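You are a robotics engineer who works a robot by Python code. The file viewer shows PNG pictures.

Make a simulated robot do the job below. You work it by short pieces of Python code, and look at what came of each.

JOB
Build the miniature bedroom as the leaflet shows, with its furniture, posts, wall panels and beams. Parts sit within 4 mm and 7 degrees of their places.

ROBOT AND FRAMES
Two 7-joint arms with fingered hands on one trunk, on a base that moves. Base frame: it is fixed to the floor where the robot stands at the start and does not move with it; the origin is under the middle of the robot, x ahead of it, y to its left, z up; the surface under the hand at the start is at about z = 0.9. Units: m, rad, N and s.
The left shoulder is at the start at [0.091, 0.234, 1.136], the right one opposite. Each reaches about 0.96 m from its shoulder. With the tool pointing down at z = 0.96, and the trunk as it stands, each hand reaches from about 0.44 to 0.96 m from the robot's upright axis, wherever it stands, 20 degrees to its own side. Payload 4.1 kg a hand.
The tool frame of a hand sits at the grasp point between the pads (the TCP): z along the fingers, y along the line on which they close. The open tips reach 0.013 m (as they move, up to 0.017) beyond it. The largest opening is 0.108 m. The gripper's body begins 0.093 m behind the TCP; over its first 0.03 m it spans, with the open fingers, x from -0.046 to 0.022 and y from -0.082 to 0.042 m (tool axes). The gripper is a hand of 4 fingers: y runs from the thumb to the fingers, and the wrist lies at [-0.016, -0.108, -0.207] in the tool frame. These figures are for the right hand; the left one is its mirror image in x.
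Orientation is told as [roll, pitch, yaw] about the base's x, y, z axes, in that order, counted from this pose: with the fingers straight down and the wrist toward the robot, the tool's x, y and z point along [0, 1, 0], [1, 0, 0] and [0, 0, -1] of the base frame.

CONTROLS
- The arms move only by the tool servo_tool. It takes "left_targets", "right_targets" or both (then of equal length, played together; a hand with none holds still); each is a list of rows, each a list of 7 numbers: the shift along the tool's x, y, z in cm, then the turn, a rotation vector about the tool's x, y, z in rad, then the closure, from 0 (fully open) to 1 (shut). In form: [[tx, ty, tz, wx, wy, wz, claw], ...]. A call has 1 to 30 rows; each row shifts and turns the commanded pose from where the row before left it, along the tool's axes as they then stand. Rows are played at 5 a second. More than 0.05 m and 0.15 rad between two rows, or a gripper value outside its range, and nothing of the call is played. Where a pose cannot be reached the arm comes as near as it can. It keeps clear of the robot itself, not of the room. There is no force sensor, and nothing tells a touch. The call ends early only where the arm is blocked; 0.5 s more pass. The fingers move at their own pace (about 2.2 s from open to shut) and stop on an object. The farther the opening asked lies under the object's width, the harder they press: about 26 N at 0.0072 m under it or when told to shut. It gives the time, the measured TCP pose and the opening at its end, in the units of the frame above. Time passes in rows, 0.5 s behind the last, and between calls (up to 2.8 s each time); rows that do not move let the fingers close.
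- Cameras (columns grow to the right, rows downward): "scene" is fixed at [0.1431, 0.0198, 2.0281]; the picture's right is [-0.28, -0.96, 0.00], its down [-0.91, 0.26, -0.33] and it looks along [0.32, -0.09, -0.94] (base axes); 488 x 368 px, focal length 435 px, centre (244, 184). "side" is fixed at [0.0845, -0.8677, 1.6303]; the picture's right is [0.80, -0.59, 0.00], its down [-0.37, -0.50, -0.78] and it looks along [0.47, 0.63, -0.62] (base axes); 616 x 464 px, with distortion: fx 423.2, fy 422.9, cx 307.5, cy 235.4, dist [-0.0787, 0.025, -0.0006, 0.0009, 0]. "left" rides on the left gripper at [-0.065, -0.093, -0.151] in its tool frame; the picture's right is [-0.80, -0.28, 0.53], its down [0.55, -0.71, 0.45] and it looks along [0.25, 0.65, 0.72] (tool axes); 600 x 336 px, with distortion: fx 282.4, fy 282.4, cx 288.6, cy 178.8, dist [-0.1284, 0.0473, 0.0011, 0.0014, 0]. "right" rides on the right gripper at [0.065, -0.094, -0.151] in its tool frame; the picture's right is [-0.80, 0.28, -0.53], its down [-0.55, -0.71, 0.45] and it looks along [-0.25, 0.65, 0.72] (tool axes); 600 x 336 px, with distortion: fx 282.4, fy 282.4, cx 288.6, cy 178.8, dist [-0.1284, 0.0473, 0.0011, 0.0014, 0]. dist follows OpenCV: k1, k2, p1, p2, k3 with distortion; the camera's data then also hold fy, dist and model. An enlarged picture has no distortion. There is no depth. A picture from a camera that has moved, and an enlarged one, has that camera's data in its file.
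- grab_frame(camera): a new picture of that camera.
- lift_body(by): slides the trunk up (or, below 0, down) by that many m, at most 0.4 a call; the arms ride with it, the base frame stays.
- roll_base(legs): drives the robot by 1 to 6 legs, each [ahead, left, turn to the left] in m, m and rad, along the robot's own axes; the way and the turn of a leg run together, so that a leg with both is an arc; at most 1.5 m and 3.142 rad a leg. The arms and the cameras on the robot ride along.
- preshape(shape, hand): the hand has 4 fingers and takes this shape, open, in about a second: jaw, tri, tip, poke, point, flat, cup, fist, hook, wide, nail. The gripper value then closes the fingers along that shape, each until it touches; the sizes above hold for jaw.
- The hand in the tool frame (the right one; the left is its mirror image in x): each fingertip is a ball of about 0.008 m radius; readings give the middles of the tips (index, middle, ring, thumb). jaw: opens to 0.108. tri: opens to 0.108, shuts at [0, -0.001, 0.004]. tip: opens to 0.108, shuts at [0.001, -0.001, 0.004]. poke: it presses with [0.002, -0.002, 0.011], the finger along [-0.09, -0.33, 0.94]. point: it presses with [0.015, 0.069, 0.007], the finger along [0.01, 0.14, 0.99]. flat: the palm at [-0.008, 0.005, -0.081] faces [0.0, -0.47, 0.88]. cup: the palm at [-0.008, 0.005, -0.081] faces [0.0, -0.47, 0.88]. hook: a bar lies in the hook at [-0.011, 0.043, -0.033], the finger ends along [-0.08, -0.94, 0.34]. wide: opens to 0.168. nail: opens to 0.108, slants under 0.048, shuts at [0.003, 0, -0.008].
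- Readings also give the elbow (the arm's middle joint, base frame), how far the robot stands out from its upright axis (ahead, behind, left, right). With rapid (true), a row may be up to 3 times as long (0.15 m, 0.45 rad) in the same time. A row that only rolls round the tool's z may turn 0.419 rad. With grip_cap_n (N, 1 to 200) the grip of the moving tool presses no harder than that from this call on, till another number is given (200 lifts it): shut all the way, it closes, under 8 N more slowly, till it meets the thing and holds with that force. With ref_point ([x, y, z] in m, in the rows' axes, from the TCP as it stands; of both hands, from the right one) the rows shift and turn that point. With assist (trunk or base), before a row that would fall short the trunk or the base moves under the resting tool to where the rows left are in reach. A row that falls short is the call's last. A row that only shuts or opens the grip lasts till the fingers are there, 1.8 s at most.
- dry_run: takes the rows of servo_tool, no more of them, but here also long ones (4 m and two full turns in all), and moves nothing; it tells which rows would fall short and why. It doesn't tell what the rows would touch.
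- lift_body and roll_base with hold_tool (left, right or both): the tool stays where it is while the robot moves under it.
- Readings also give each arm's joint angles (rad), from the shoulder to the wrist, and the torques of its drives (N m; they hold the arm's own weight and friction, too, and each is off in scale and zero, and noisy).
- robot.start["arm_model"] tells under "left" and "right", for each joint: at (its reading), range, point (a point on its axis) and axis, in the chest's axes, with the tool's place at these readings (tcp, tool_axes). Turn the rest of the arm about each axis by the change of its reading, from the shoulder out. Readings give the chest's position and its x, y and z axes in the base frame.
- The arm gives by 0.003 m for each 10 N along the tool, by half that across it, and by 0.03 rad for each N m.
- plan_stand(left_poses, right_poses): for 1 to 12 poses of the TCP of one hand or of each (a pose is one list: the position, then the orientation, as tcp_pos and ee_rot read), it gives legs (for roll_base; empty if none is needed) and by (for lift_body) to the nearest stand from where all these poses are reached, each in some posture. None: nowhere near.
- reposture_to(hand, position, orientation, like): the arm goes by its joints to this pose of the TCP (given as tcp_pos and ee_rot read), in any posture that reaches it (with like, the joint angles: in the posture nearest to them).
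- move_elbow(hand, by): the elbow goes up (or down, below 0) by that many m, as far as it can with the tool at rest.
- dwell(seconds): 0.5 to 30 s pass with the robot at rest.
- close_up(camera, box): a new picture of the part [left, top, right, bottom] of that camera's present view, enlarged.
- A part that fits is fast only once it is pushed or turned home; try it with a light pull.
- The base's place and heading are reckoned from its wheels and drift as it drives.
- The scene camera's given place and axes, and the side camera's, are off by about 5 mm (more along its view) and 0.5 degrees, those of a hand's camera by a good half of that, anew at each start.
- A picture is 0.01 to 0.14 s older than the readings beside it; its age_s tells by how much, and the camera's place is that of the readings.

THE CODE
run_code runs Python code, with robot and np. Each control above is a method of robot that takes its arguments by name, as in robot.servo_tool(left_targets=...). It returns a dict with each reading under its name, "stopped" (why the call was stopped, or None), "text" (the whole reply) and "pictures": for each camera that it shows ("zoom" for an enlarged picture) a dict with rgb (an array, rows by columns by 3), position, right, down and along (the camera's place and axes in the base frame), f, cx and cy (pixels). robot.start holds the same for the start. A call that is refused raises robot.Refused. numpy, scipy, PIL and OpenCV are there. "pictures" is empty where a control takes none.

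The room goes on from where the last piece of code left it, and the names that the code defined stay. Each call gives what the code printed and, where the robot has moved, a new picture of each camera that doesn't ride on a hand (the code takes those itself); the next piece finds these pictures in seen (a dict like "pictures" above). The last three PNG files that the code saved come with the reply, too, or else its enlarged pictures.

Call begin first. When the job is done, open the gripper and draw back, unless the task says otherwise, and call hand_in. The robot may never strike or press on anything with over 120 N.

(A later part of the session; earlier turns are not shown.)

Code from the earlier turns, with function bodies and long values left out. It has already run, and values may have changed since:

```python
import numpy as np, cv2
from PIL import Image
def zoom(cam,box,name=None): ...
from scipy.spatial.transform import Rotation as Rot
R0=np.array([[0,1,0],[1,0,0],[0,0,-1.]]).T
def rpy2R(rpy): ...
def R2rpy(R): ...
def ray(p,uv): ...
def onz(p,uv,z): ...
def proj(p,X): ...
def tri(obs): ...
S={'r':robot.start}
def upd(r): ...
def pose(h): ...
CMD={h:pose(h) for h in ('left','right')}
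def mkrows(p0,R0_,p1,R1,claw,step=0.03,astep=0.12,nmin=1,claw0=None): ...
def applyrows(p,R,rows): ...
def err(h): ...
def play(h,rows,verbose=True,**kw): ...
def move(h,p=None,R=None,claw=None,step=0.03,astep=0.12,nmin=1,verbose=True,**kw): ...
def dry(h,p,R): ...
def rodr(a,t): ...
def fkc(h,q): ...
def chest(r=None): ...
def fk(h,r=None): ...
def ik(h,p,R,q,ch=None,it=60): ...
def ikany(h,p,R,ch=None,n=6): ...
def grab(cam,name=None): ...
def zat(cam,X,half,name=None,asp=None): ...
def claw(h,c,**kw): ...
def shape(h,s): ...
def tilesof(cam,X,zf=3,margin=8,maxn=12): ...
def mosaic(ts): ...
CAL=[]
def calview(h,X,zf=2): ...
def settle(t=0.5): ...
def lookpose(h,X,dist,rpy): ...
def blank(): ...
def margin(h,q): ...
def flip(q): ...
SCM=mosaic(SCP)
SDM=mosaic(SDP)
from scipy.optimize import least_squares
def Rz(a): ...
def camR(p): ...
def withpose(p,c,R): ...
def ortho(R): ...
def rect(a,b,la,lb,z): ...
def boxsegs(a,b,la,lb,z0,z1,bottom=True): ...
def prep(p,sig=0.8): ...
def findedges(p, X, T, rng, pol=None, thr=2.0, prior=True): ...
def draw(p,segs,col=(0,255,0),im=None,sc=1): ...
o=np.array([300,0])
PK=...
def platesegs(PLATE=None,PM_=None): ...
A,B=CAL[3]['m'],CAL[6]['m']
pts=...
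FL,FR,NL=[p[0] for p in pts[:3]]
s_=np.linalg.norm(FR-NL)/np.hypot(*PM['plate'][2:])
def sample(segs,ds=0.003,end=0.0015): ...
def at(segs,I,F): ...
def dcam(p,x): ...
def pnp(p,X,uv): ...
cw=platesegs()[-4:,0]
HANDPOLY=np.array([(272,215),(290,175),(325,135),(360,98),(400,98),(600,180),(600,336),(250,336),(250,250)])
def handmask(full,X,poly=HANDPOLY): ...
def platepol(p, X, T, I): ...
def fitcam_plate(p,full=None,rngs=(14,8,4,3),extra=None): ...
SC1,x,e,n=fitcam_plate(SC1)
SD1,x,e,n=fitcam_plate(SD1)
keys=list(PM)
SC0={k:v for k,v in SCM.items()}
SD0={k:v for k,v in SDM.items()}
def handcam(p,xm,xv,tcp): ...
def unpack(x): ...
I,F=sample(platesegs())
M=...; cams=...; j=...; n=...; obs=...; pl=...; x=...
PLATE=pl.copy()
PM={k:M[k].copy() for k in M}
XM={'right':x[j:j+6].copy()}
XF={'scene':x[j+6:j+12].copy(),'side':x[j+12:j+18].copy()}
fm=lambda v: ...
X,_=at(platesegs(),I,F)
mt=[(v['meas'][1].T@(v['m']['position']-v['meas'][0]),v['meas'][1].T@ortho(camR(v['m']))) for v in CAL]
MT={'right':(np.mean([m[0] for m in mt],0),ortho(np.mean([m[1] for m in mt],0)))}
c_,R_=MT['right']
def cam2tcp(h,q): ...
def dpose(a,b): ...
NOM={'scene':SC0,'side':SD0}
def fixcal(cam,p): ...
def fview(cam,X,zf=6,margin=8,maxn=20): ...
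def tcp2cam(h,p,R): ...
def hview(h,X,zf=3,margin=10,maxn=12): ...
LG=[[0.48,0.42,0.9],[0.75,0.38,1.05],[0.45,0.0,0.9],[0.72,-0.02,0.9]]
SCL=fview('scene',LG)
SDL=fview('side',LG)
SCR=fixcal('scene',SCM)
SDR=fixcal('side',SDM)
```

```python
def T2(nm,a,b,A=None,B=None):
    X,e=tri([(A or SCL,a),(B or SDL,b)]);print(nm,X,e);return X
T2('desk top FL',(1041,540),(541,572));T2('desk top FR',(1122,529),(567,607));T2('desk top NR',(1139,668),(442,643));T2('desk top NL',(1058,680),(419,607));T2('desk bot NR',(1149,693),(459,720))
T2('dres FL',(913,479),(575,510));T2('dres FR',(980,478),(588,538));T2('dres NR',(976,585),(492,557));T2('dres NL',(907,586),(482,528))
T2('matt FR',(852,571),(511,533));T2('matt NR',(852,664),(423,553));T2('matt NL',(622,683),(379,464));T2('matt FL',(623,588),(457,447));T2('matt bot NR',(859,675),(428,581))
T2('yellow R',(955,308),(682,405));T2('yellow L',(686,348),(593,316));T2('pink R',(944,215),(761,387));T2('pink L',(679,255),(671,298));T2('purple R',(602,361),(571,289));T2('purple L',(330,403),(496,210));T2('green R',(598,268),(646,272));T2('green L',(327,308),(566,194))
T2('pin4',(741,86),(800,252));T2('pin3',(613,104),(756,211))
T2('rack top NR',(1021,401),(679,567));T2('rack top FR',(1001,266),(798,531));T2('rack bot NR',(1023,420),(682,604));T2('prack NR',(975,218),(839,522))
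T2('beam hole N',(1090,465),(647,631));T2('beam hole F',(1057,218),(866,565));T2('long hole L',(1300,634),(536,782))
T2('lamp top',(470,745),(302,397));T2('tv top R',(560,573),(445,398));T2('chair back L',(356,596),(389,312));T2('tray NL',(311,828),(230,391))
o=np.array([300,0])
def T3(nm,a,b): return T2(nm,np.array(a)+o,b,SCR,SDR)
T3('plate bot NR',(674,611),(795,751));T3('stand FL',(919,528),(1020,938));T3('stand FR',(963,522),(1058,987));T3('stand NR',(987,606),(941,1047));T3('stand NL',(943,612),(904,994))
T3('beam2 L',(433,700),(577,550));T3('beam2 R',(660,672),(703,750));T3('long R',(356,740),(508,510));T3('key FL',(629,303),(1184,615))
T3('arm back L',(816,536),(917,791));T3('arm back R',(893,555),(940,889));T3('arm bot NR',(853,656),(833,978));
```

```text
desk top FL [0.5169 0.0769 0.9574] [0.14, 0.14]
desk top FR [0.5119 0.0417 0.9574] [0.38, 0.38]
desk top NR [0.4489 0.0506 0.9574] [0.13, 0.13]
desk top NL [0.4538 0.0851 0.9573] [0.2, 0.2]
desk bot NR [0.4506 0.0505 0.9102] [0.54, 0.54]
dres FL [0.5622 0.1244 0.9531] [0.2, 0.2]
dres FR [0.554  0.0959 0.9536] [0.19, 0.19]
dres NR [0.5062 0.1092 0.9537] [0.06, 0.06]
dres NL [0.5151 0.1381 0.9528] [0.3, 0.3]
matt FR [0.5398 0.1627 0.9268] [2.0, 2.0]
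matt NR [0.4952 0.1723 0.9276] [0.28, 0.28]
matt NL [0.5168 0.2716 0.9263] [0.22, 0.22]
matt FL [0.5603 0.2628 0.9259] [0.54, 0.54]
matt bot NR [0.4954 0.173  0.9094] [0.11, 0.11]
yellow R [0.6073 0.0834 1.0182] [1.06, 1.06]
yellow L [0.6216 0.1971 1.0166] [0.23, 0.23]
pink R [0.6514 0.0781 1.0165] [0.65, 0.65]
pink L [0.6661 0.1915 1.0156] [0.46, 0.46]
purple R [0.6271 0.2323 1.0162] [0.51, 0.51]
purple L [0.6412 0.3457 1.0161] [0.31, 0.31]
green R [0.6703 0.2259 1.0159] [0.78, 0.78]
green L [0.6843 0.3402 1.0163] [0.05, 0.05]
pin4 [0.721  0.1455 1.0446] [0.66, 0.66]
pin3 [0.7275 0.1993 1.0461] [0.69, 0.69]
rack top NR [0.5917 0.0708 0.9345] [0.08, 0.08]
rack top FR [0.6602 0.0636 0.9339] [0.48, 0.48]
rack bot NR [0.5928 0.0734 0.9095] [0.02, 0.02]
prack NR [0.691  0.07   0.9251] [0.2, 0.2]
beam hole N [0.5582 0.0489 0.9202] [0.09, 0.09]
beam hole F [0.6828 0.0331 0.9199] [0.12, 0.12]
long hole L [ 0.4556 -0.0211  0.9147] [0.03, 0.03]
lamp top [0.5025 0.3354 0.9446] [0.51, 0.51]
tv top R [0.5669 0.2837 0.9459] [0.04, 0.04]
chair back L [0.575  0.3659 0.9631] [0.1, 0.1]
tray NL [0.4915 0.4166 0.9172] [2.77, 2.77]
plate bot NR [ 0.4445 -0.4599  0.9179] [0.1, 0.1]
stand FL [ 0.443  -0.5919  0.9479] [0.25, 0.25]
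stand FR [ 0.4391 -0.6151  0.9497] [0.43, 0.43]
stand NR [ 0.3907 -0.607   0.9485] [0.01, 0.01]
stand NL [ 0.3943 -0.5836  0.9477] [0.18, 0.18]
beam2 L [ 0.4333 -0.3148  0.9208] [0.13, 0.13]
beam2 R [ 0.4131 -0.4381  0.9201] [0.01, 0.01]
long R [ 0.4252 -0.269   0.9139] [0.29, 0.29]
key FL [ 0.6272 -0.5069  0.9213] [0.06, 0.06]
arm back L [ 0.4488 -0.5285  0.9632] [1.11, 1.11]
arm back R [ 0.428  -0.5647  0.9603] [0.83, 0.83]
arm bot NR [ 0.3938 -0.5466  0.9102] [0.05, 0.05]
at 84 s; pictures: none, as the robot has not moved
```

```python
ZM=0.9100;PY=PLATE[3]
def P2W(a,b,z=0): return np.array([*(PLATE[:2]+Rz(PLATE[3])[:2,:2]@np.array([a,b])/1000),PLATE[2]+z/1000])
def W2P(X): return ((np.array(X)-PLATE[:3])@Rz(PLATE[3]))*1000
def bx(a,b,la,lb,z0,z1): return np.array([[a-la/2,b-lb/2,z0],[a+la/2,b+lb/2,z1]],float)
def mk(segs,solids): return np.concatenate(segs)/1000,np.array(solids)/1000
def m_desk(d): return mk([boxsegs(0,0,d['la'],d['lb'],0,d['h']),rect(d['pa'],d['pb'],d['pl'],d['pl'],d['h'])],[bx(0,0,d['la'],d['lb'],0,d['h'])])
def m_pocketbox(d): return mk([boxsegs(0,0,d['la'],d['lb'],0,d['h']),rect(d['pa'],d['pb'],d['pla'],d['plb'],d['h'])],[bx(0,0,d['la'],d['lb'],0,d['h'])])
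def m_bed(d):
    la,lb,h,H,t=d['la'],d['lb'],d['h'],d['H'],d['t'];y=lb/2
    body=boxsegs(0,0,la,lb,0,h);body=body[[0,1,2,5,6,8,9,10,11]];body[[0,2],:,1]=np.minimum(body[[0,2],:,1],y-t)
    hb=boxsegs(0,y-t/2,la,t,0,H,False);hb[[5,6],1,2]=h
    return mk([body,hb,rect(0,d['pb'],d['pla'],d['plb'],h)],[bx(0,0,la,lb,0,h),bx(0,y-t/2,la,t,0,H)])
def m_arm(d):
    la,lb,h,H,t,ha,ta=[d[k] for k in ('la','lb','h','H','t','ha','ta')]
    b=boxsegs(0,0,la,lb,0,h)[[3-3+1*0,1,2,3,4,5,6,7,8,9,10,11]]
    back=boxsegs(-la/2+t/2,0,t,lb,h,H,False);arms=[boxsegs(t/2,s*(lb/2-ta/2),la-t,ta,h,ha,False)[[0,1,3,4,5]] for s in (1,-1)]
    return mk([b[4:],b[:1]]+[back]+arms,[bx(0,0,la,lb,0,h),bx(-la/2+t/2,0,t,lb,0,H)]+[bx(t/2,s*(lb/2-ta/2),la-t,ta,0,ha) for s in (1,-1)])
def m_chair(d):
    l,h,H,t=d['l'],d['h'],d['H'],d['t'];y=l/2
    body=boxsegs(0,0,l,l,0,h);body=body[[0,1,2,5,6,8,9,10,11]];body[[0,2],:,1]=np.minimum(body[[0,2],:,1],y-t)
    hb=boxsegs(0,y-t/2,l,t,0,H,False);hb[[5,6],1,2]=h
    return mk([body,hb],[bx(0,0,l,l,0,h),bx(0,y-t/2,l,t,0,H)])
def m_box(d): return mk([boxsegs(0,0,d['la'],d['lb'],0,d['h'])],[bx(0,0,d['la'],d['lb'],0,d['h'])])
def m_two(d):
    return mk([boxsegs(0,0,d['fa'],d['fb'],0,d['fh']),boxsegs(d['oa'],0,d['la'],d['lb'],d['z0'],d['h'])],[bx(0,0,d['fa'],d['fb'],0,d['fh']),bx(d['oa'],0,d['la'],d['lb'],d['z0'],d['h'])])
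OB={}
def add(n,fn,d,x,y,yaw,z=ZM): OB[n]=dict(fn=fn,d=dict(d),p=np.array([x,y,z]),R=Rz(np.radians(yaw)))
def wsegs(o,p=None,R=None,d=None):
    s,_=o['fn'](d or o['d']);return s@(o['R'] if R is None else R).T+(o['p'] if p is None else p)
def hidden(X,c,objs,shr=0.0004):
    hid=np.zeros(len(X),bool)
    for o in objs:
        Xl=(X-o['p'])@o['R'];D=(c-o['p'])@o['R']-Xl;D=np.where(np.abs(D)<1e-12,1e-12,D)
        for b in o['fn'](o['d'])[1]:
            t0=(b[0]+shr-Xl)/D;t1=(b[1]-shr-Xl)/D
            tn=np.minimum(t0,t1).max(1);tf=np.maximum(t0,t1).min(1);hid|=(tn<tf)&(tf>0)&(tn<1)
    return hid
def yawof(R): return np.degrees(np.arctan2(R[1,0],R[0,0]))
def tiltof(R): return np.degrees((Rz(PLATE[3]).T@R[:,2])[:2])
def visible(v,X,objs):
    ok=~hidden(X,v['position'],objs)
    if v.get('mask') is not None: ok&=v['mask'](X)
    elif 'full' in v: ok&=handmask(v['full'],X)
    return ok
def fitobj(n,views,free=(),dof='xyw',rngs=(8,5,3,2),sig=(0.003,0.08),others=None,verbose=True,thr=3,ds=0.002):
    o=OB[n];others=[OB[k] for k in OB if k!=n] if others is None else others
    idx=[i for i,c in enumerate('xyzuvw') if c in dof];p0,R0_,d0=o['p'].copy(),o['R'].copy(),dict(o['d'])
    s0=o['fn'](d0)[0];piv=p0+R0_@(s0.reshape(-1,3).mean(0)*[0,0,1])
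    def un(x):
        y=np.zeros(6);y[idx]=x[:len(idx)];d=dict(d0)
        for i,k in enumerate(free): d[k]=d0[k]+x[len(idx)+i]*1000
        dR=Rot.from_rotvec(y[3:]).as_matrix();return piv+dR@(p0-piv)+y[:3],dR@R0_,d
    x=np.zeros(len(idx)+len(free));sg=np.r_[np.array([sig[0]]*3+[sig[1]]*3)[idx],[0.003]*len(free)]
    I,F=sample(s0,ds,0.001)
    for rg in rngs:
        X,T=at(wsegs(o),I,F);obs=[]
        for v in views:
            k=v.get('rs',1);uv,nn,ok,b=findedges(v,X,T,max(2,int(round(rg*k))),thr=thr);ok&=visible(v,X,others+[o]);obs.append((uv[ok],nn[ok],ok))
        c=max(0.4,rg/5)
        def f(x):
            X,_=at(wsegs(o,*un(x)),I,F);r=np.concatenate([((proj(v,X[ok]).reshape(-1,2)-uv)*nn).sum(1)/v.get('rs',1) for v,(uv,nn,ok) in zip(views,obs) if ok.any()])
            return np.r_[np.sign(r)*np.sqrt(np.log1p((r/c)**2))*0.6,x/sg]
        s=least_squares(f,x,x_scale=sg/3,max_nfev=20);x=s.x;o['p'],o['R'],o['d']=un(x)
    X,_=at(wsegs(o),I,F);st=[]
    for v,(uv,nn,ok) in zip(views,obs):
        r=np.abs(((proj(v,X[ok]).reshape(-1,2)-uv)*nn).sum(1)) if ok.any() else np.zeros(0);st.append((int((r<0.8*v.get('rs',1)).sum()),int(ok.sum())))
    if verbose: print(n,o['p'],'P',W2P(o['p']).round(2),'yaw',round(yawof(o['R']),2),'rel',round((yawof(o['R'])-np.degrees(PLATE[3])+180)%360-180,2),'tilt',tiltof(o['R']).round(2),{k:round(o['d'][k],1) for k in free},st)
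    return o
def show(v,names,size=420,pad=12,raw=False,extra=None,ctr=None):
    names=[names] if isinstance(names,str) else names
    W_=np.concatenate([wsegs(OB[n]) for n in names]).reshape(-1,3) if ctr is None else np.array(ctr)
    uv=proj(v,W_).reshape(-1,2);c=(uv.min(0)+uv.max(0))/2;half=(uv.max(0)-uv.min(0)).max()/2+pad;k=size/2/half
    M=np.array([[k,0,size/2-c[0]*k],[0,k,size/2-c[1]*k]]);im=cv2.warpAffine(v['rgb'],M,(size,size),flags=cv2.INTER_CUBIC)
    if im.mean()<90: im=(255*(im/255.)**0.7).astype(np.uint8)
    if not raw:
        for n in names:
            sg=wsegs(OB[n]);I,F=sample(sg,0.001,0.0);X,_=at(sg,I,F);ok=~hidden(X,v['position'],list(OB.values()))
            for a in (proj(v,X[ok]).reshape(-1,2)*k+M[:,2]).round().astype(int):
                if 0<=a[0]<size and 0<=a[1]<size: im[a[1],a[0]]=(0,255,0);im[a[1],min(size-1,a[0]+1)]=(0,255,0)
        if extra is not None:
            I,F=sample(extra,0.001,0);X,_=at(extra,I,F)
            for a in (proj(v,X).reshape(-1,2)*k+M[:,2]).round().astype(int):
                if 0<=a[0]<size and 0<=a[1]<size: im[a[1],a[0]]=(0,0,255)
    return im
def save(name,rows):
    rows=[np.hstack(r) if isinstance(r,list) else r for r in rows];W=max(r.shape[1] for r in rows)
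    Image.fromarray(np.vstack([np.pad(r,((0,0),(0,W-r.shape[1]),(0,0))) for r in rows])).save(name)
add('desk',m_desk,dict(la=64,lb=36,h=47.4,pa=-17,pb=0,pl=17.4),0.4829,0.0636,-7.7)
add('dresser',m_pocketbox,dict(la=30,lb=50,h=43.4,pa=0,pb=0,pla=17.4,plb=27.4),0.5344,0.1169,-106)
add('stand',m_pocketbox,dict(la=50,lb=24,h=38.5,pa=0,pb=0,pla=43,plb=17),0.4168,-0.5994,-9.6)
add('matt',m_box,dict(la=45,lb=102,h=17),0.5281,0.2174,-12)
for n,V,fr in (('desk',[SCL,SDL],['la','lb','h','pa','pb','pl']),('dresser',[SCL,SDL],['la','lb','h','pa','pb','pla','plb']),('stand',[SCR,SDR],['la','lb','h','pla','plb']),('matt',[SCL,SDL],['la','lb','h'])):
    fitobj(n,V,fr,rngs=(5,3,2,2))
save('a.png',[[show(v,n) for n,v in (('desk',SCL),('dresser',SCL),('stand',SCR),('matt',SCL))],[show(v,n) for n,v in (('desk',SDL),('dresser',SDL),('stand',SDR),('matt',SDL))]])
for nm,uv,z in (('bed foot L',(1363,726),.932),('bed foot R',(1452,823),.932),('bed bot NR',(1208,969),ZM),('bed bot NL',(1126,866),ZM),('arm bot NR',(833,978),ZM),('arm bot FR',(944,969),ZM),('key',(1056,675),.9213),('key',(1095,714),.9213),('key',(1221,656),.9213)):print(nm,onz(SDR,uv,z))
for nm,uv in (('ch',(387,413)),('ch',(347,409)),('ch',(404,393)),('lamp',(311,461)),('lamp',(292,452)),('lamp',(329,449)),('tv',(455,444))):print(nm,onz(SDL,uv,ZM))
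T2('tv L',(463,592),(407,369));T2('ch seat',(340,656),(357,347));T2('ch seat2',(385,690),(341,368));T2('ch back R',(401,627),(381,331));
```

```text
desk [0.4832 0.0639 0.91  ] P [-137.64  375.57  -22.31] yaw -7.33 rel -0.06 tilt [0. 0.] {'la': np.float64(63.6), 'lb': np.float64(35.7), 'h': np.float64(47.1), 'pa': np.float64(-17.0), 'pb': np.float64(-2.0), 'pl': np.float64(17.5)} [(229, 253), (195, 251)]
dresser [0.5344 0.1174 0.91  ] P [-93.64 435.14 -22.31] yaw -106.43 rel -99.16 tilt [0. 0.] {'la': np.float64(29.6), 'lb': np.float64(49.6), 'h': np.float64(43.3), 'pa': np.float64(0.3), 'pb': np.float64(0.0), 'pla': np.float64(17.8), 'plb': np.float64(25.5)} [(178, 213), (169, 179)]
stand [ 0.417  -0.5994  0.91  ] P [-119.43 -290.79  -22.31] yaw -9.28 rel -2.01 tilt [0. 0.] {'la': np.float64(49.6), 'lb': np.float64(23.7), 'h': np.float64(38.3), 'pla': np.float64(41.6), 'plb': np.float64(17.6)} [(194, 199), (170, 207)]
matt [0.5268 0.217  0.91  ] P [-113.76  533.04  -22.31] yaw -12.43 rel -5.17 tilt [0. 0.] {'la': np.float64(42.9), 'lb': np.float64(101.0), 'h': np.float64(20.3)} [(188, 207), (113, 152)]
bed foot L [ 0.634  -0.5977  0.932 ]
bed foot R [ 0.6245 -0.6495  0.932 ]
bed bot NR [ 0.5118 -0.6289  0.91  ]
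bed bot NL [ 0.5198 -0.5779  0.91  ]
arm bot NR [ 0.3938 -0.5465  0.91  ]
arm bot FR [ 0.4305 -0.5688  0.91  ]
key [ 0.5581 -0.4975  0.9213]
key [ 0.5566 -0.5223  0.9213]
key [ 0.6229 -0.5324  0.9213]
ch [0.5565 0.3487 0.91  ]
ch [0.5396 0.3672 0.91  ]
ch [0.5753 0.3645 0.91  ]
lamp [0.4972 0.3244 0.91  ]
lamp [0.4927 0.3403 0.91  ]
lamp [0.5112 0.3307 0.91  ]
tv [0.5723 0.2924 0.91  ]
tv L [0.567  0.3261 0.9472] [2.77, 2.77]
ch seat [0.5599 0.3856 0.9369] [0.6, 0.6]
ch seat2 [0.5407 0.3694 0.9356] [0.61, 0.61]
ch back R [0.5592 0.3499 0.9611] [2.6, 2.6]
at 84 s; pictures: a.png
```

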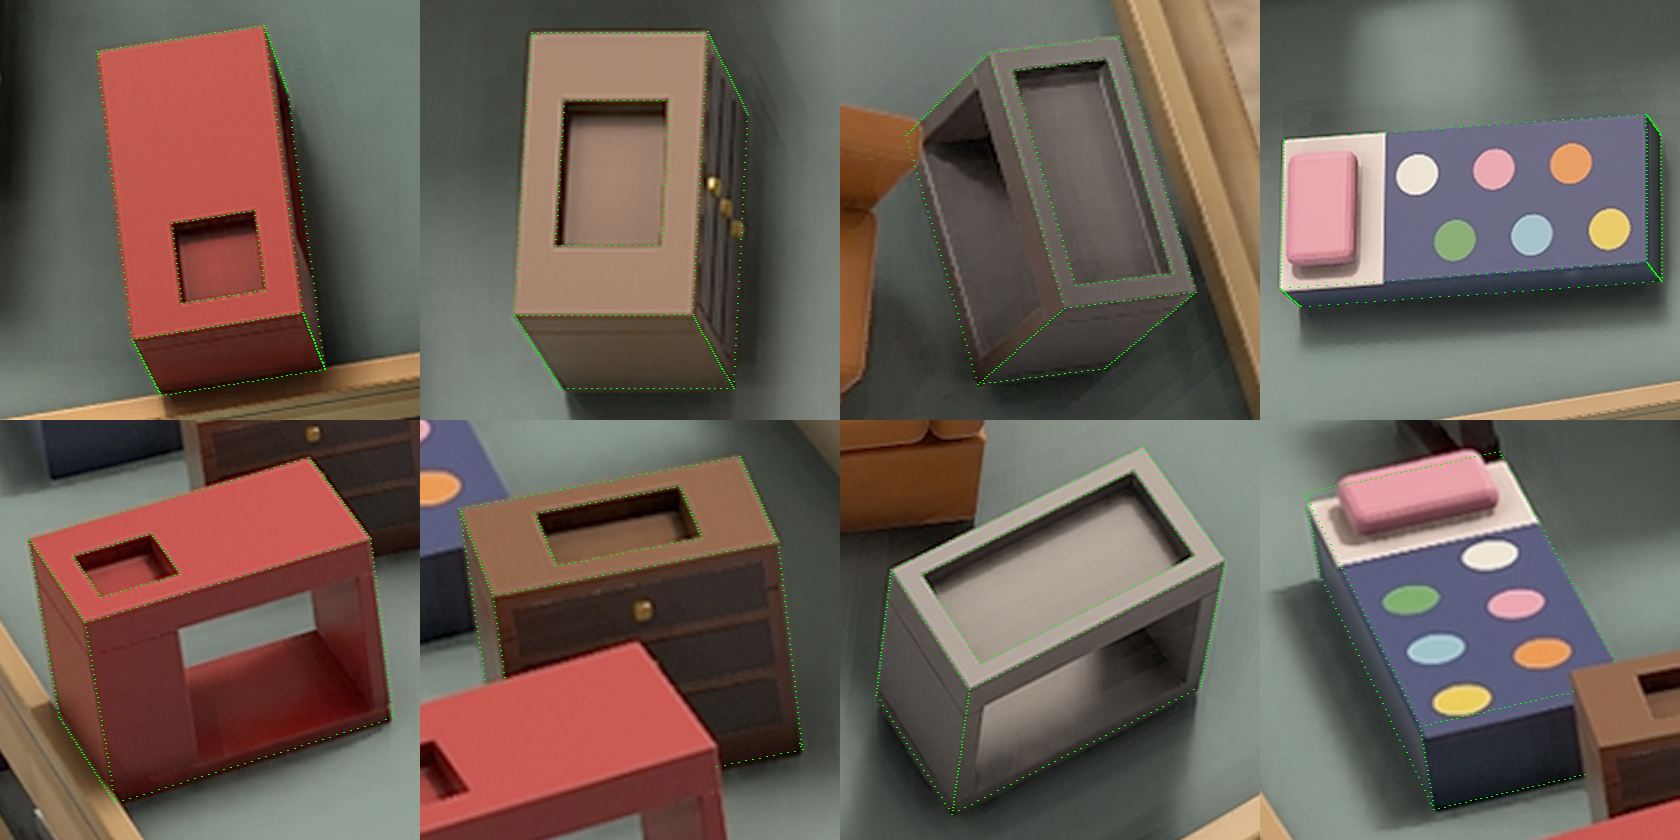

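```python
OB['desk']['d'].update(pb=-2,pa=-17,pl=17.5);OB['dresser']['d'].update(pa=0,pla=17.5);OB['matt']['d'].update(la=44,lb=101,h=16.5)
def HR(yawdeg): return rpy2R([0,0,np.radians(yawdeg)])
def sync(h):
    p,R=pose(h);CMD[h]=(p,CMD[h][1])
def goto(h,p=None,R=None,claw=None,step=0.03,astep=0.12,fix=0,tol=0.0007,verbose=True,check=True,**kw):
    pm,Rm=pose(h);sync(h)
    p=pm if p is None else np.array(p,float);R=CMD[h][1] if R is None else R
    if check and (np.linalg.norm(p-pm)>0.04 or Rot.from_matrix(R@Rm.T).magnitude()>0.1):
        t=dry(h,p,R)['text'].split('\n')[0]
        if 'every row' not in t: raise RuntimeError(t)
    r=move(h,p,R,claw,step,astep,verbose=False,**kw)
    if r['stopped']: raise RuntimeError('stopped '+str(r['stopped']))
    for i in range(fix):
        e=p-pose(h)[0]
        if np.abs(e).max()<tol: break
        r=move(h,CMD[h][0]+e*0.9,R,verbose=False)
    if verbose:
        pm,Rm=pose(h);print(h,pm,'yaw',round(yawof(Rm@R0.T),1),'err',fm(dpose((pm,Rm),(p,R))),'w',r[h+'_gripper_width'],'q',np.round(r[h+'_joint angles'],2))
    return r
def opening(w): return float(np.clip(1-w/108,0,1))
goto('right',[0.50,-0.2,1.12],HR(-30))
shape('right','tri');claw('right',opening(80))
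o=OB['desk'];G=o['p']+[0,0,0.041]+o['R']@[0,0.001,0];GR=HR(yawof(o['R']))
goto('right',G+[0,0,0.12],GR)
goto('right',G+[0,0,0.04],GR,fix=1)
def objviews(n,h='right',cams=('hand','side','scene'),zfh=3):
    X=wsegs(OB[n]).reshape(-1,3);V=[]
    for c in cams: V.append(hview(h,X,zfh) if c=='hand' else fview(c,X))
    return V
V=objviews('desk')
save('a.png',[[show(v,'desk',560,60) for v in V]])
```

```text
right [ 0.4998 -0.1985  1.1205] yaw -29.9 err [-0.2  1.5  0.5][-0.36  0.07  0.09] w 0.0226 q [ 1.94  1.07 -1.88  2.25 -1.96  1.38 -1.  ]
right [0.4847 0.0636 1.0715] yaw -7.4 err [ 1.4 -1.3  0.5][-0.06 -0.45 -0.06] w 0.0796 q [ 1.91  0.4  -1.71  1.94 -1.98  1.37 -0.99]
right [0.4838 0.0627 0.9917] yaw -7.3 err [ 0.5 -2.2  0.7][-0.2  -0.21  0.05] w 0.0796 q [ 1.79  0.3  -1.8   1.88 -2.12  1.35 -0.91]
at 92 s; pictures: scene, side, a.png
```

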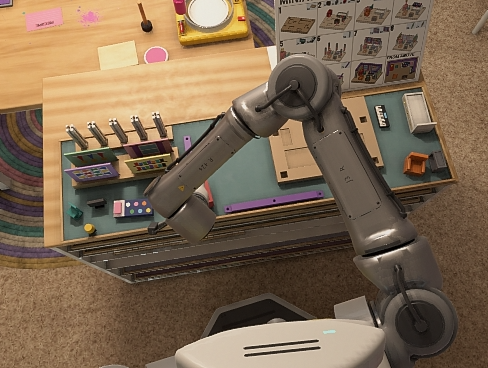

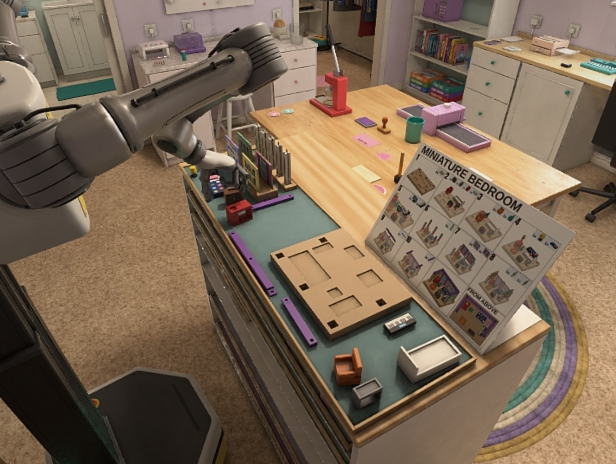

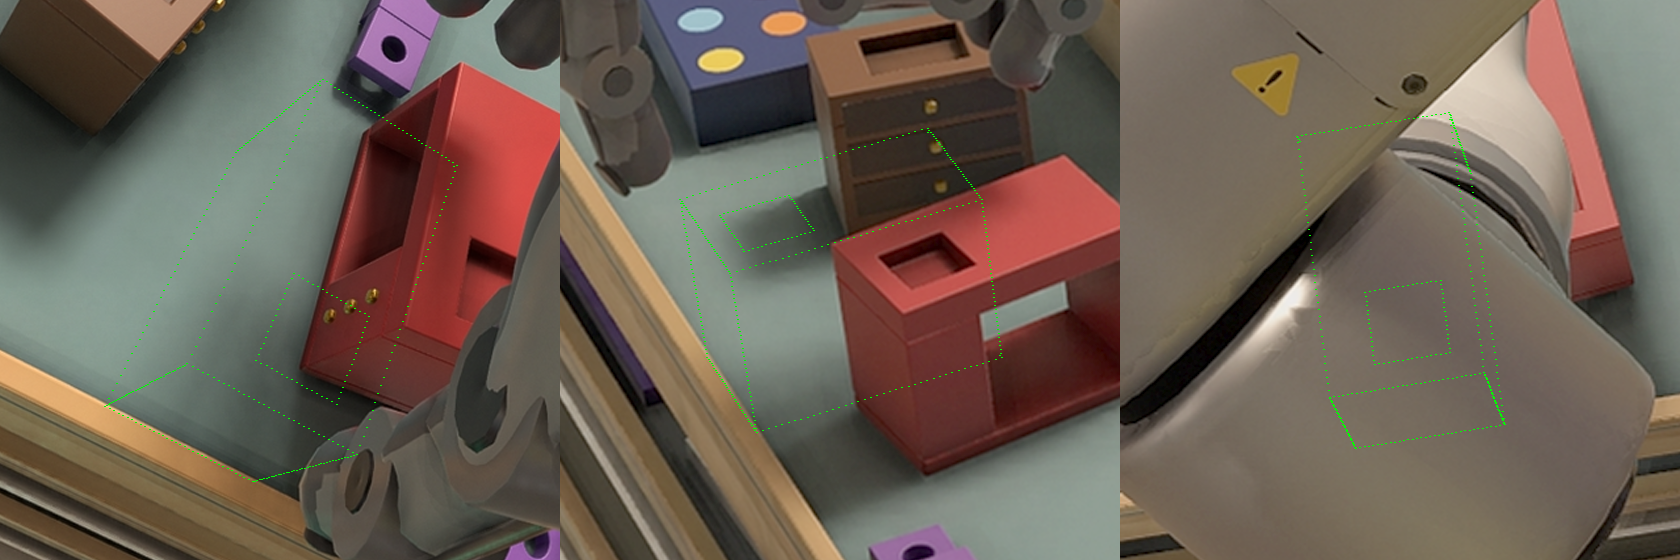

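```python
def unshow(v,names,xy,size=420,pad=12,ctr=None):
    names=[names] if isinstance(names,str) else names
    W_=np.concatenate([wsegs(OB[n]) for n in names]).reshape(-1,3) if ctr is None else np.array(ctr)
    uv=proj(v,W_).reshape(-1,2);c=(uv.min(0)+uv.max(0))/2;half=(uv.max(0)-uv.min(0)).max()/2+pad;k=size/2/half
    return (np.array(xy,float)-size/2)/k+c
pts=np.array([onz(V[1],unshow(V[1],'desk',(x-560,y),560,60),0.9571) for x,y in ((831,245),(906,318),(1066,155))])
print(pts)
d=pts[2]-pts[0];c=(pts[1]+pts[2])/2
OB['desk']['p']=np.array([c[0],c[1],ZM]);OB['desk']['R']=Rz(np.arctan2(d[1],d[0]))
V=objviews('desk',cams=('hand','side'))
fitobj('desk',V)
W_=fview('side',LG);fitobj('dresser',[W_],rngs=(4,2))
save('a.png',[[show(v,'desk',560,60) for v in V]]);Image.fromarray(W_['rgb']).save('b.png')
```

```text
[[0.4742 0.0463 0.9571]
 [0.4743 0.0091 0.9571]
 [0.5386 0.0466 0.9571]]
desk [0.5063 0.0288 0.91  ] P [-110.31  343.74  -22.31] yaw -0.02 rel 7.25 tilt [0. 0.] {} [(22, 26), (172, 228)]
dresser [0.5342 0.1173 0.91  ] P [-93.77 434.98 -22.31] yaw -106.5 rel -99.23 tilt [0. 0.] {} [(157, 164)]
at 92 s; pictures: a.png, b.png
```

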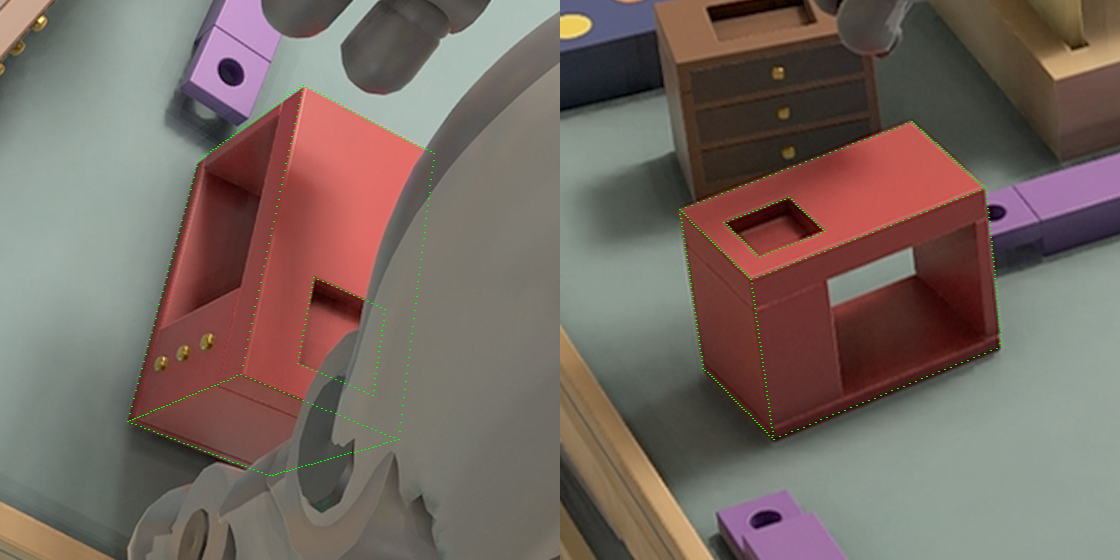

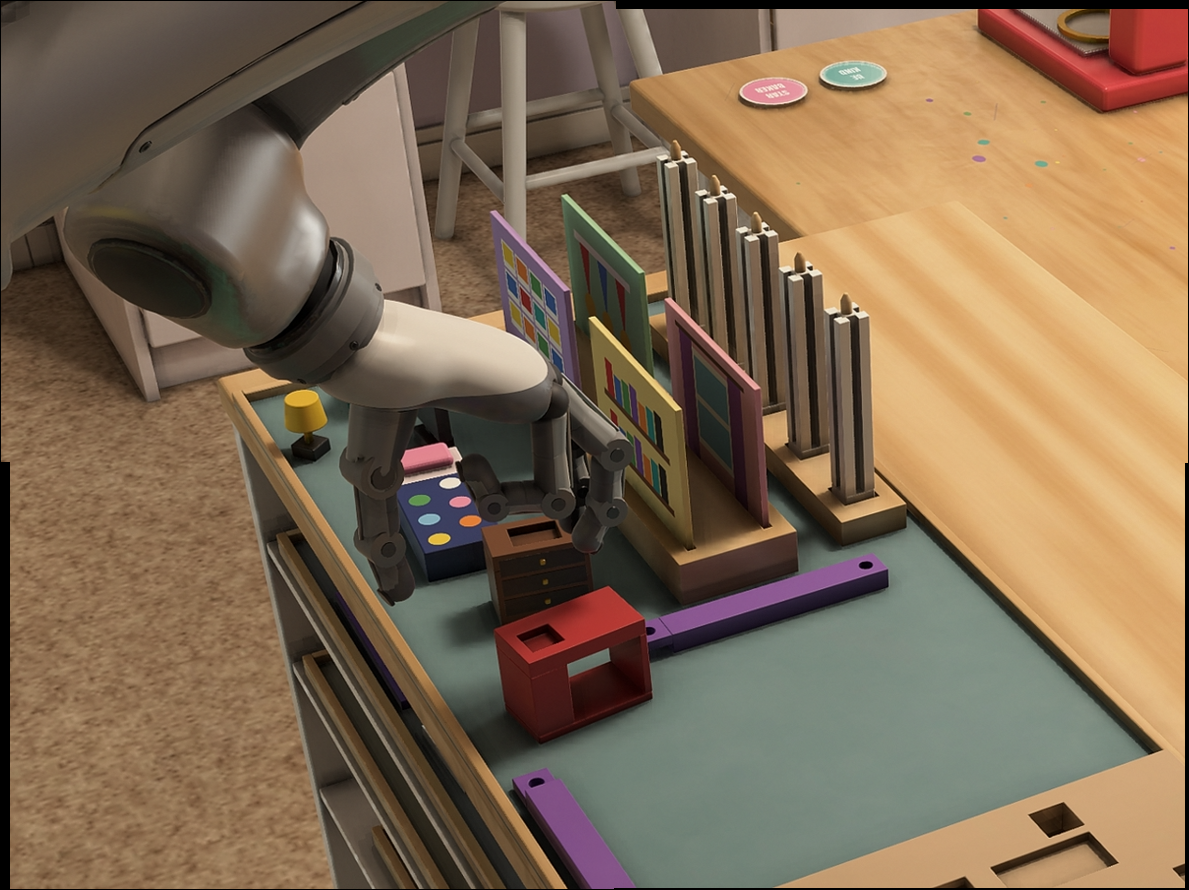

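```python
def ontool(v,uv,xt,h='right'):
    p,R=pose(h);c=R.T@(v['position']-p);d=R.T@ray(v,uv)[0];return (c+d*(xt/1000-c[0])/d[0])*1000
for nm,uv,xt in (('tMCP',(380,480),-14),('tIP',(388,549),-13),('tip',(397,587),-5),('mMCP',(548,400),-25),('mPIP',(619,455),-18),('mDIP',(612,512),-17),('mtip',(588,537),-9),('rPIP',(560,503),-35),('rDIP',(494,508),-34),('tbase',(378,405),0),('flange',(320,315),-10),('wrist',(215,225),-16)):
    print(nm,ontool(W_,uv,xt).round(1))
print(S['r']['right_fingertips'])
```

```text
tMCP [-14.  -47.9 -59.8]
tIP [-13.  -49.7 -22.7]
tip [ -5.  -46.9   4. ]
mMCP [-25.   32.2 -84. ]
mPIP [-18.   65.7 -41.6]
mDIP [-17.   59.4 -11.2]
mtip [-9.  48.5  4. ]
rPIP [-35.   28.3 -35.5]
rDIP [-34.   -3.  -41.9]
tbase [  0.  -39.3 -89.3]
flange [ -10.   -59.7 -144. ]
wrist [ -16.   -96.5 -197.2]
[[0.0093, 0.0489, 0.0044], [-0.0096, 0.0474, 0.0036], [-0.0266, -0.0076, -0.0594], [-0.0049, -0.0468, 0.0033]]
at 92 s; pictures: none, as the robot has not moved
```

```python
def rot2(v,a): return np.array([v[0]*np.cos(a)-v[1]*np.sin(a),v[0]*np.sin(a)+v[1]*np.cos(a)])
def capsules(h,tips=None):
    tips=np.array(S['r'][h+'_fingertips'] if tips is None else tips)*1000;sx=1 if h=='right' else -1;C=[]
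    for i,xm in enumerate((13,-10,-30)):
        t=tips[i];m=np.array([xm*sx,32,-84.])
        if t[2]<-30:
            pts=[m,np.array([t[0],30,-34]),np.array([t[0],-2,-38]),t]
        else:
            a=np.arctan2(t[2]+84,t[1]-32)-np.arctan2(88,16.5)
            pts=[m,np.r_[(m[0]+t[0])/2,t[1:]+rot2([17,-45],a)],np.r_[t[0]*.85+m[0]*.15,t[1:]+rot2([11,-15],a)],t]
        C+=[(pts[0],pts[1],11),(pts[1],pts[2],10),(pts[2],pts[3],8.5)]
    t=tips[3];k=np.clip((t[1]+47)/29,-0.6,1.4)
    ip=np.r_[t[0],t[1]-3-10*k,t[2]-26+4*k];mc=np.array([-2*sx,-48+7*k,-59+3*k]);b=np.array([2*sx,-36,-92.])
    C+=[(t,ip,9.5),(ip,mc,11),(mc,b,18),(b,np.array([-8*sx,-55,-135.]),24),(np.array([4*sx,25,-92.]),np.array([-3*sx,-50,-135.]),18),(np.array([-25*sx,25,-92.]),np.array([-20*sx,-50,-135.]),20),(np.array([-14*sx,-65,-150.]),np.array([-16*sx,-108,-207.]),45)]
    return [(a/1000,b/1000,r/1000) for a,b,r in C]
def segdist(P0,P1,a,b):
    # least distance of segments P0[i]-P1 and a-b, by sampling a-b
    Q=a+(b-a)*np.linspace(0,1,9)[:,None];D=P1-P0;L=(D*D).sum(1)
    t=np.clip(np.einsum('nkj,nj->nk',Q[None]-P0[:,None],D)/L[:,None],0,1)
    return np.linalg.norm(P0[:,None]+t[...,None]*D[:,None]-Q[None],axis=2).min(1)
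STATIC=np.array([(294,265),(300,238),(316,206),(343,182),(350,135),(358,108),(380,101),(402,103),(600,180),(600,336),(300,336)])
def addmask(v,h,tp=None,pad=0.0012):
    p,R=tp or pose(h);C=capsules(h);own=v.get('cam')==h
    if own: C=C[:11]
    C=[(p+R@a,p+R@b,r) for a,b,r in C];c=v['position']
    poly=STATIC if h=='right' else np.c_[577-STATIC[:,0],STATIC[:,1]]
    def mask(X):
        ok=np.ones(len(X),bool)
        for a,b,r in C: ok&=segdist(X,c,a,b)>r+pad
        if own: ok&=handmask(v['full'],X,poly)
        return ok
    v['mask']=mask;return v
def objviews(n,h='right',cams=('hand','side','scene'),zfh=3,X=None):
    X=wsegs(OB[n]).reshape(-1,3) if X is None else X;V=[]
    for c in cams: V.append(addmask(hview(h,X,zfh) if c=='hand' else fview(c,X),h))
    return V
def drawcaps(v,h):
    im=v['rgb'].copy();p,R=pose(h)
    for a,b,r in capsules(h)[:12]:
        for t in np.linspace(0,1,4):
            X=p+R@(a+(b-a)*t);u=proj(v,X);cv2.circle(im,(int(u[0]),int(u[1])),int(v['f']*r/((X-v['position'])@v['along'])),(0,255,0),1)
    return im
o=OB['desk'];G=o['p']+[0,0,0.041]+o['R']@[0,0.001,0];GR=HR(yawof(o['R']))
goto('right',G+[0,0,0.035],GR,fix=1)
V=objviews('desk',cams=('hand','side'));p0=o['p'].copy();fitobj('desk',V,rngs=(5,3,2))
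assert np.linalg.norm(o['p']-p0)<0.002
goto('right',G,GR,step=0.012,fix=2)
V=objviews('desk',cams=('hand','side'));fitobj('desk',V,rngs=(5,3,2))
save('a.png',[[show(v,'desk',560,60) for v in V]]);save('b.png',[drawcaps(V[0],'right'),drawcaps(V[1],'right')])
```

```text
right [0.5061 0.028  0.9864] yaw -0.0 err [-0.2 -1.8  0.4][-0.06 -0.34  0.02] w 0.0796 q [ 1.78  0.42 -1.86  1.94 -2.21  1.23 -1.01]
desk [0.5065 0.0294 0.91  ] P [-110.16  344.29  -22.31] yaw -1.36 rel 5.91 tilt [0. 0.] {} [(106, 190), (156, 224)]
right [0.5062 0.03   0.9522] yaw -0.0 err [-0.1  0.2  1.2][-0.17 -0.34  0.02] w 0.0796 q [ 1.72  0.38 -1.89  1.9  -2.27  1.22 -0.99]
desk [0.5065 0.0284 0.91  ] P [-109.99  343.33  -22.31] yaw -0.39 rel 6.87 tilt [0. 0.] {} [(86, 134), (97, 179)]
at 96 s; pictures: scene, side, a.png, b.png
```

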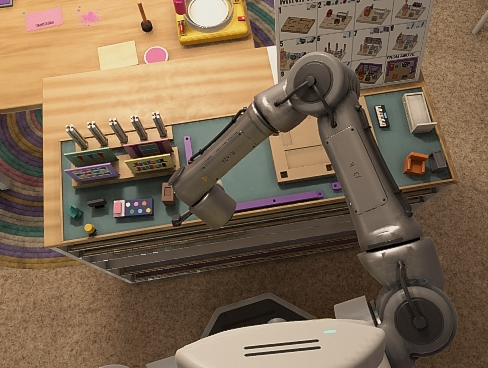

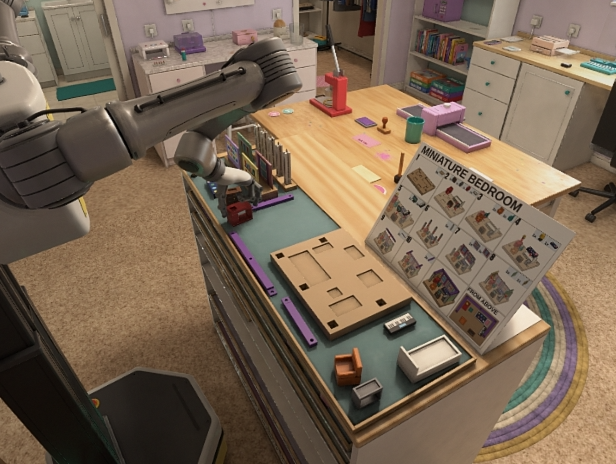

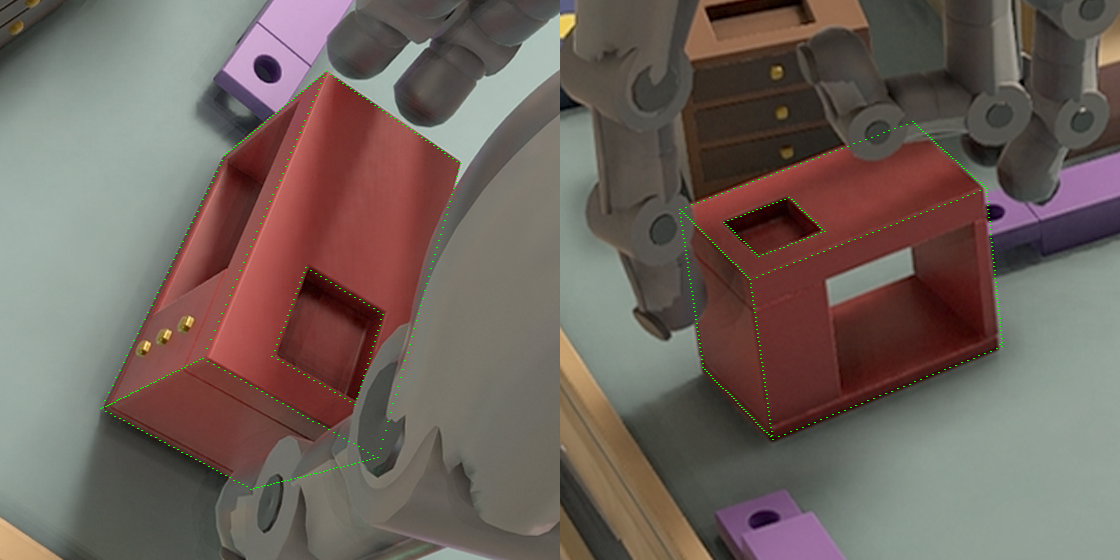

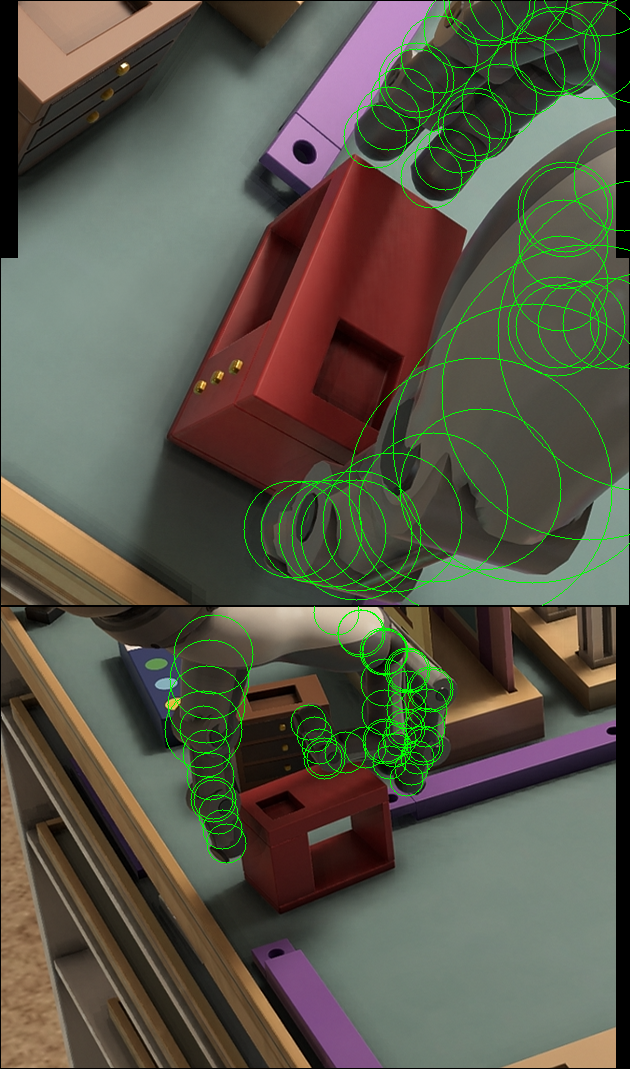

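```python
HELD={}
def attach(h,n,tp=None):
    p,R=tp or pose(h);o=OB[n];HELD[h]=(n,R.T@(o['p']-p),R.T@o['R'])
def carry(h,tp=None):
    p,R=tp or pose(h);n,t,Rr=HELD[h];OB[n]['p']=p+R@t;OB[n]['R']=R@Rr
def grip(h,N=8):
    r=claw(h,1.0,grip_cap_n=N)
    for i in range(4):
        w=r[h+'_gripper_width'];r=settle(0.7)
        if abs(r[h+'_gripper_width']-w)<0.0008:break
    print('grip w',r[h+'_gripper_width'],(np.array(r[h+'_fingertips'])*1000).round(1).tolist());return r
grip('right',8);attach('right','desk')
goto('right',pose('right')[0]+[0,0,0.02],step=0.007);carry('right')
V=objviews('desk',cams=('hand','side'));fitobj('desk',V,dof='xyzuvw',rngs=(10,6,4,3,2))
attach('right','desk');print(HELD['right'][1]*1000,S['r']['right_fingertips'])
save('a.png',[[show(v,'desk',560,60) for v in V]])
```

```text
grip w 0.0596 [[8.7, 36.7, 4.6], [-8.9, 36.9, 3.1], [-26.7, -4.1, -70.9], [-4.1, -39.8, 2.5]]
right [0.5072 0.0292 0.9719] yaw 0.0 err [ 0.  -0.5 -0.2][-0.17 -0.46  0.02] w 0.0594 q [ 1.77  0.4  -1.88  1.92 -2.24  1.21 -1.  ]
desk [0.5064 0.0275 0.9302] P [-110.02  342.39   -2.06] yaw 0.18 rel 7.44 tilt [0.44 0.36] {} [(110, 143), (122, 177)]
[-1.6202 -1.1332 41.6491] [[0.0093, 0.0377, 0.0041], [-0.0089, 0.0369, 0.0031], [-0.0267, -0.0041, -0.0709], [-0.0041, -0.0398, 0.0025]]
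at 100 s; pictures: scene, side, a.png
```

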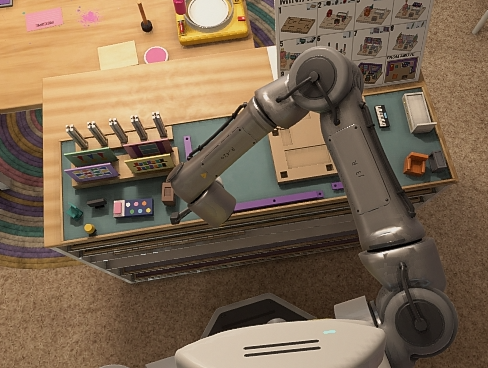

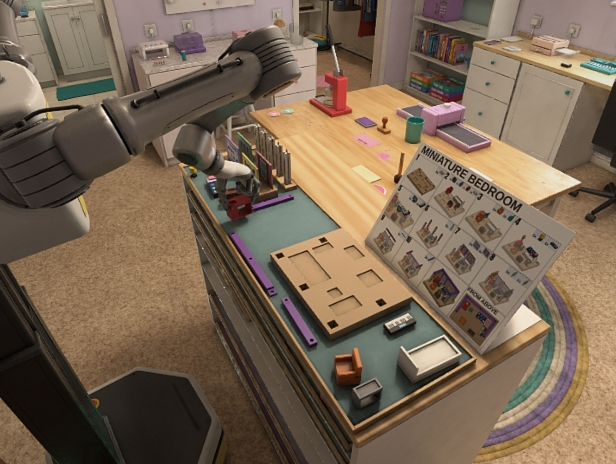

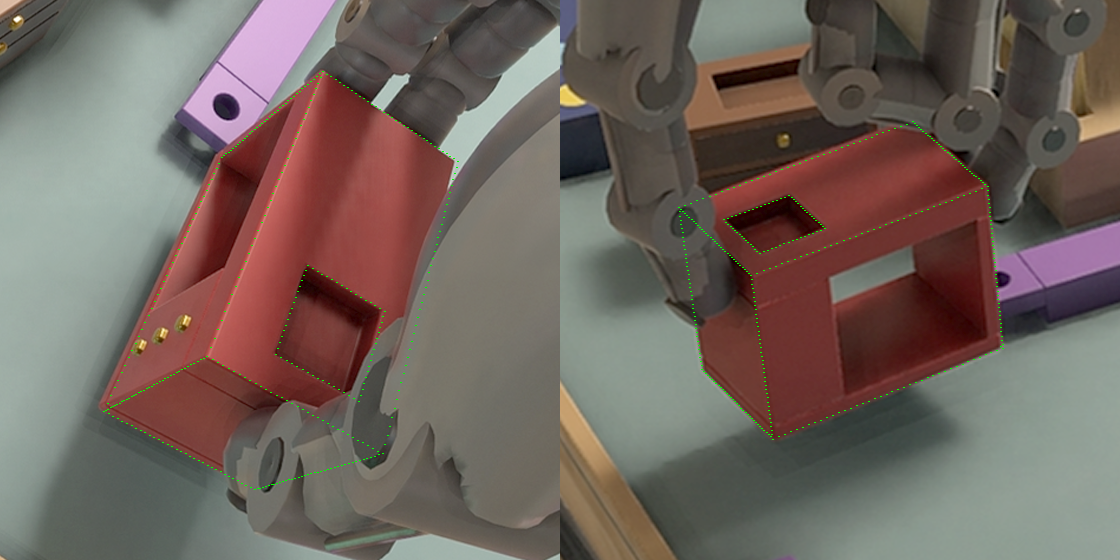

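```python
def m_plate(d): return np.concatenate([rect(*PM[k],0) for k in PM]),np.array([bx(0,0,216,290,-22,0)])/1000
OB['plate']=dict(fn=m_plate,d={},p=PLATE[:3].copy(),R=Rz(PLATE[3]))
FIXED=[]   # placed parts that help to locate the hand camera
def locate(v,rngs=(7,4,2),sg=(0.001,0.003),verbose=True,refs=None):
    objs=list(OB.values());refs=['plate']+FIXED if refs is None else refs;XS=[];TS=[];PS=[];WS=[]
    for n in refs:
        s=wsegs(OB[n]);I,F=sample(s);X,T=at(s,I,F)
        fr=(X-v['position'])@v['along']>0.05;X,T,I=X[fr],T[fr],I[fr]
        if len(X)<2: continue
        vis=visible(v,X,objs)
        if vis.sum()<2: continue
        X,T,I=X[vis],T[vis],I[vis];XS.append(X);TS.append(T);PS.append(platepol(v,X,T,I) if n=='plate' else np.zeros(len(X)));WS.append(np.full(len(X),1.0 if n=='plate' else 0.6))
    X,T,pol,wt=map(np.concatenate,(XS,TS,PS,WS));prep(v);q=v;x=np.zeros(6);piv=v['position']+v['along']*0.186
    def mv(x):
        dR=Rot.from_rotvec(x[3:]).as_matrix();return withpose(v,piv+x[:3]+dR@(v['position']-piv),dR@camR(v))
    for rg in rngs:
        uv,n,ok,b=findedges(q,X,T,rg,pol,thr=3);c=max(0.4,rg/5)
        def f(x):
            r=((proj(mv(x),X[ok]).reshape(-1,2)-uv[ok])*n[ok]).sum(1)
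            return np.r_[np.sign(r)*np.sqrt(np.log1p((r/c)**2))*0.6*wt[ok],x[:3]/sg[0],x[3:]/sg[1]]
        s=least_squares(f,x,x_scale=0.001,max_nfev=20);x=s.x;q=mv(x)
    r=np.abs(((proj(q,X[ok]).reshape(-1,2)-uv[ok])*n[ok]).sum(1))
    if verbose: print('  cam',fm(x),int((r<0.8).sum()),int(ok.sum()))
    q['dx']=x;return q
TG={k:(P2W(*np.round(PM[k][:2]*1000),-5),Rz(PLATE[3])) for k in ('desk','dresser','stand','bed','armchair','chair')}
TRUE={}
def offs(n):
    o=OB[n];e=(o['p']-TG[n][0])@Rz(PLATE[3])*1000;a=np.degrees(Rot.from_matrix(o['R']@TG[n][1].T).as_rotvec())@Rz(PLATE[3]);return e,a
def measure(h,rngs=(7,4,3,2),cams=('hand','side','scene'),sig=(0.002,0.03),fit=True,loc=True,pad=40,name='a.png',zf=2.5,size=560,extra=None):
    n=HELD[h][0];carry(h);X=wsegs(OB[n]).reshape(-1,3);V=[];tp=pose(h)
    for c in cams:
        if c=='hand':
            ts=[zoom(h,b) for b in HBOX[h]];m=handcam(mosaic(ts),XM[h],np.zeros(6),np.zeros(3));m['full']=handcam(grab(h),XM[h],np.zeros(6),np.zeros(3));m['cam']=h;m=toworld(m)
            tp=cam2tcp(h,m);carry(h,tp);addmask(m,h,tp)
            if loc: m=locate(m);tp=cam2tcp(h,m);carry(h,tp)
            V.append(m)
        else: V.append(addmask(fview(c,X,margin=3),h,tp,pad=0.002))
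    if fit: fitobj(n,[v for v in V if v['cam']!='scene' or USESCENE[0]],dof='xyzuvw',rngs=rngs,sig=sig,verbose=True)
    old=HELD[h];attach(h,n,tp);TRUE[h]=tp
    print('  in-hand change',fm(dpose(HELD[h][1:],old[1:])))
    if n in TG: e,a=offs(n);print('  OFFSET mm',e.round(2),'deg',a.round(2))
    if name:
        ex=wsegs(OB['plate']) if extra is None else extra
        save(name,[[show(v,n,size,pad,extra=ex) for v in V]])
    return V
USESCENE=[False]
HBOX={'right':[[20,0,220,112],[20,108,220,220],[20,216,220,328],[180,110,380,222],[180,218,380,330],[180,2,380,114]]}
def toworld(m): return m
def objto(h,off=(0,0,0),rot=(0,0,0),true=True,step=0.02,**kw):
    # move the hand so that the held part stands at its place plus off (mm, plate axes), turned by rot (deg)
    n,t,Rr=HELD[h];Q=Rz(PLATE[3]);po=TG[n][0]+Q@np.array(off)/1000;Ro=Rot.from_rotvec(Q@np.radians(rot)).as_matrix()@TG[n][1]
    R=Ro@Rr.T;p=po-R@t
    if not true: return goto(h,p,R,step=step,**kw)
    pt,Rt=TRUE[h];r=move(h,CMD[h][0]+p-pt,R@Rt.T@CMD[h][1],step=step,verbose=False,**kw);TRUE[h]=(p,R);return r
goto('right',[0.5,0.0,1.04])
objto('right',(0,0,60),true=False,step=0.03)
objto('right',(0,0,15),true=False)
V=measure('right')
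```

```text
right [0.4992 0.0013 1.0438] yaw 0.0 err [-0.8  1.3  3.8][-0.06 -0.46  0.02] w 0.0597 q [ 1.88  0.55 -1.84  2.06 -2.13  1.22 -1.04]
right [ 0.5248 -0.4134  1.0281] yaw -7.4 err [ 1.5 -0.3 -0.9][-0.35 -0.34  0.05] w 0.0589 q [ 1.73  1.62 -2.13  2.07 -2.29  0.65 -1.79]
right [ 0.5215 -0.4124  0.9823] yaw -7.4 err [-1.8  0.7 -1.7][-0.35 -0.34  0.05] w 0.0589 q [ 1.58  1.55 -2.08  2.06 -2.48  0.65 -1.61]
  cam [ 0.1  1.3 -0.5][-0.06  0.03  0.09] 421 423
desk [ 0.5205 -0.4143  0.9406] P [-40.16 -94.04   8.24] yaw -7.27 rel -0.0 tilt [0.05 0.7 ] {} [(109, 150), (119, 160)]
  in-hand change [ 0.4 -0.7 -0.4][ 0.41 -0.42  0.05]
  OFFSET mm [-2.16 -0.04 13.24] deg [-0.7   0.05 -0.  ]
at 106 s; pictures: scene, side, a.png
```

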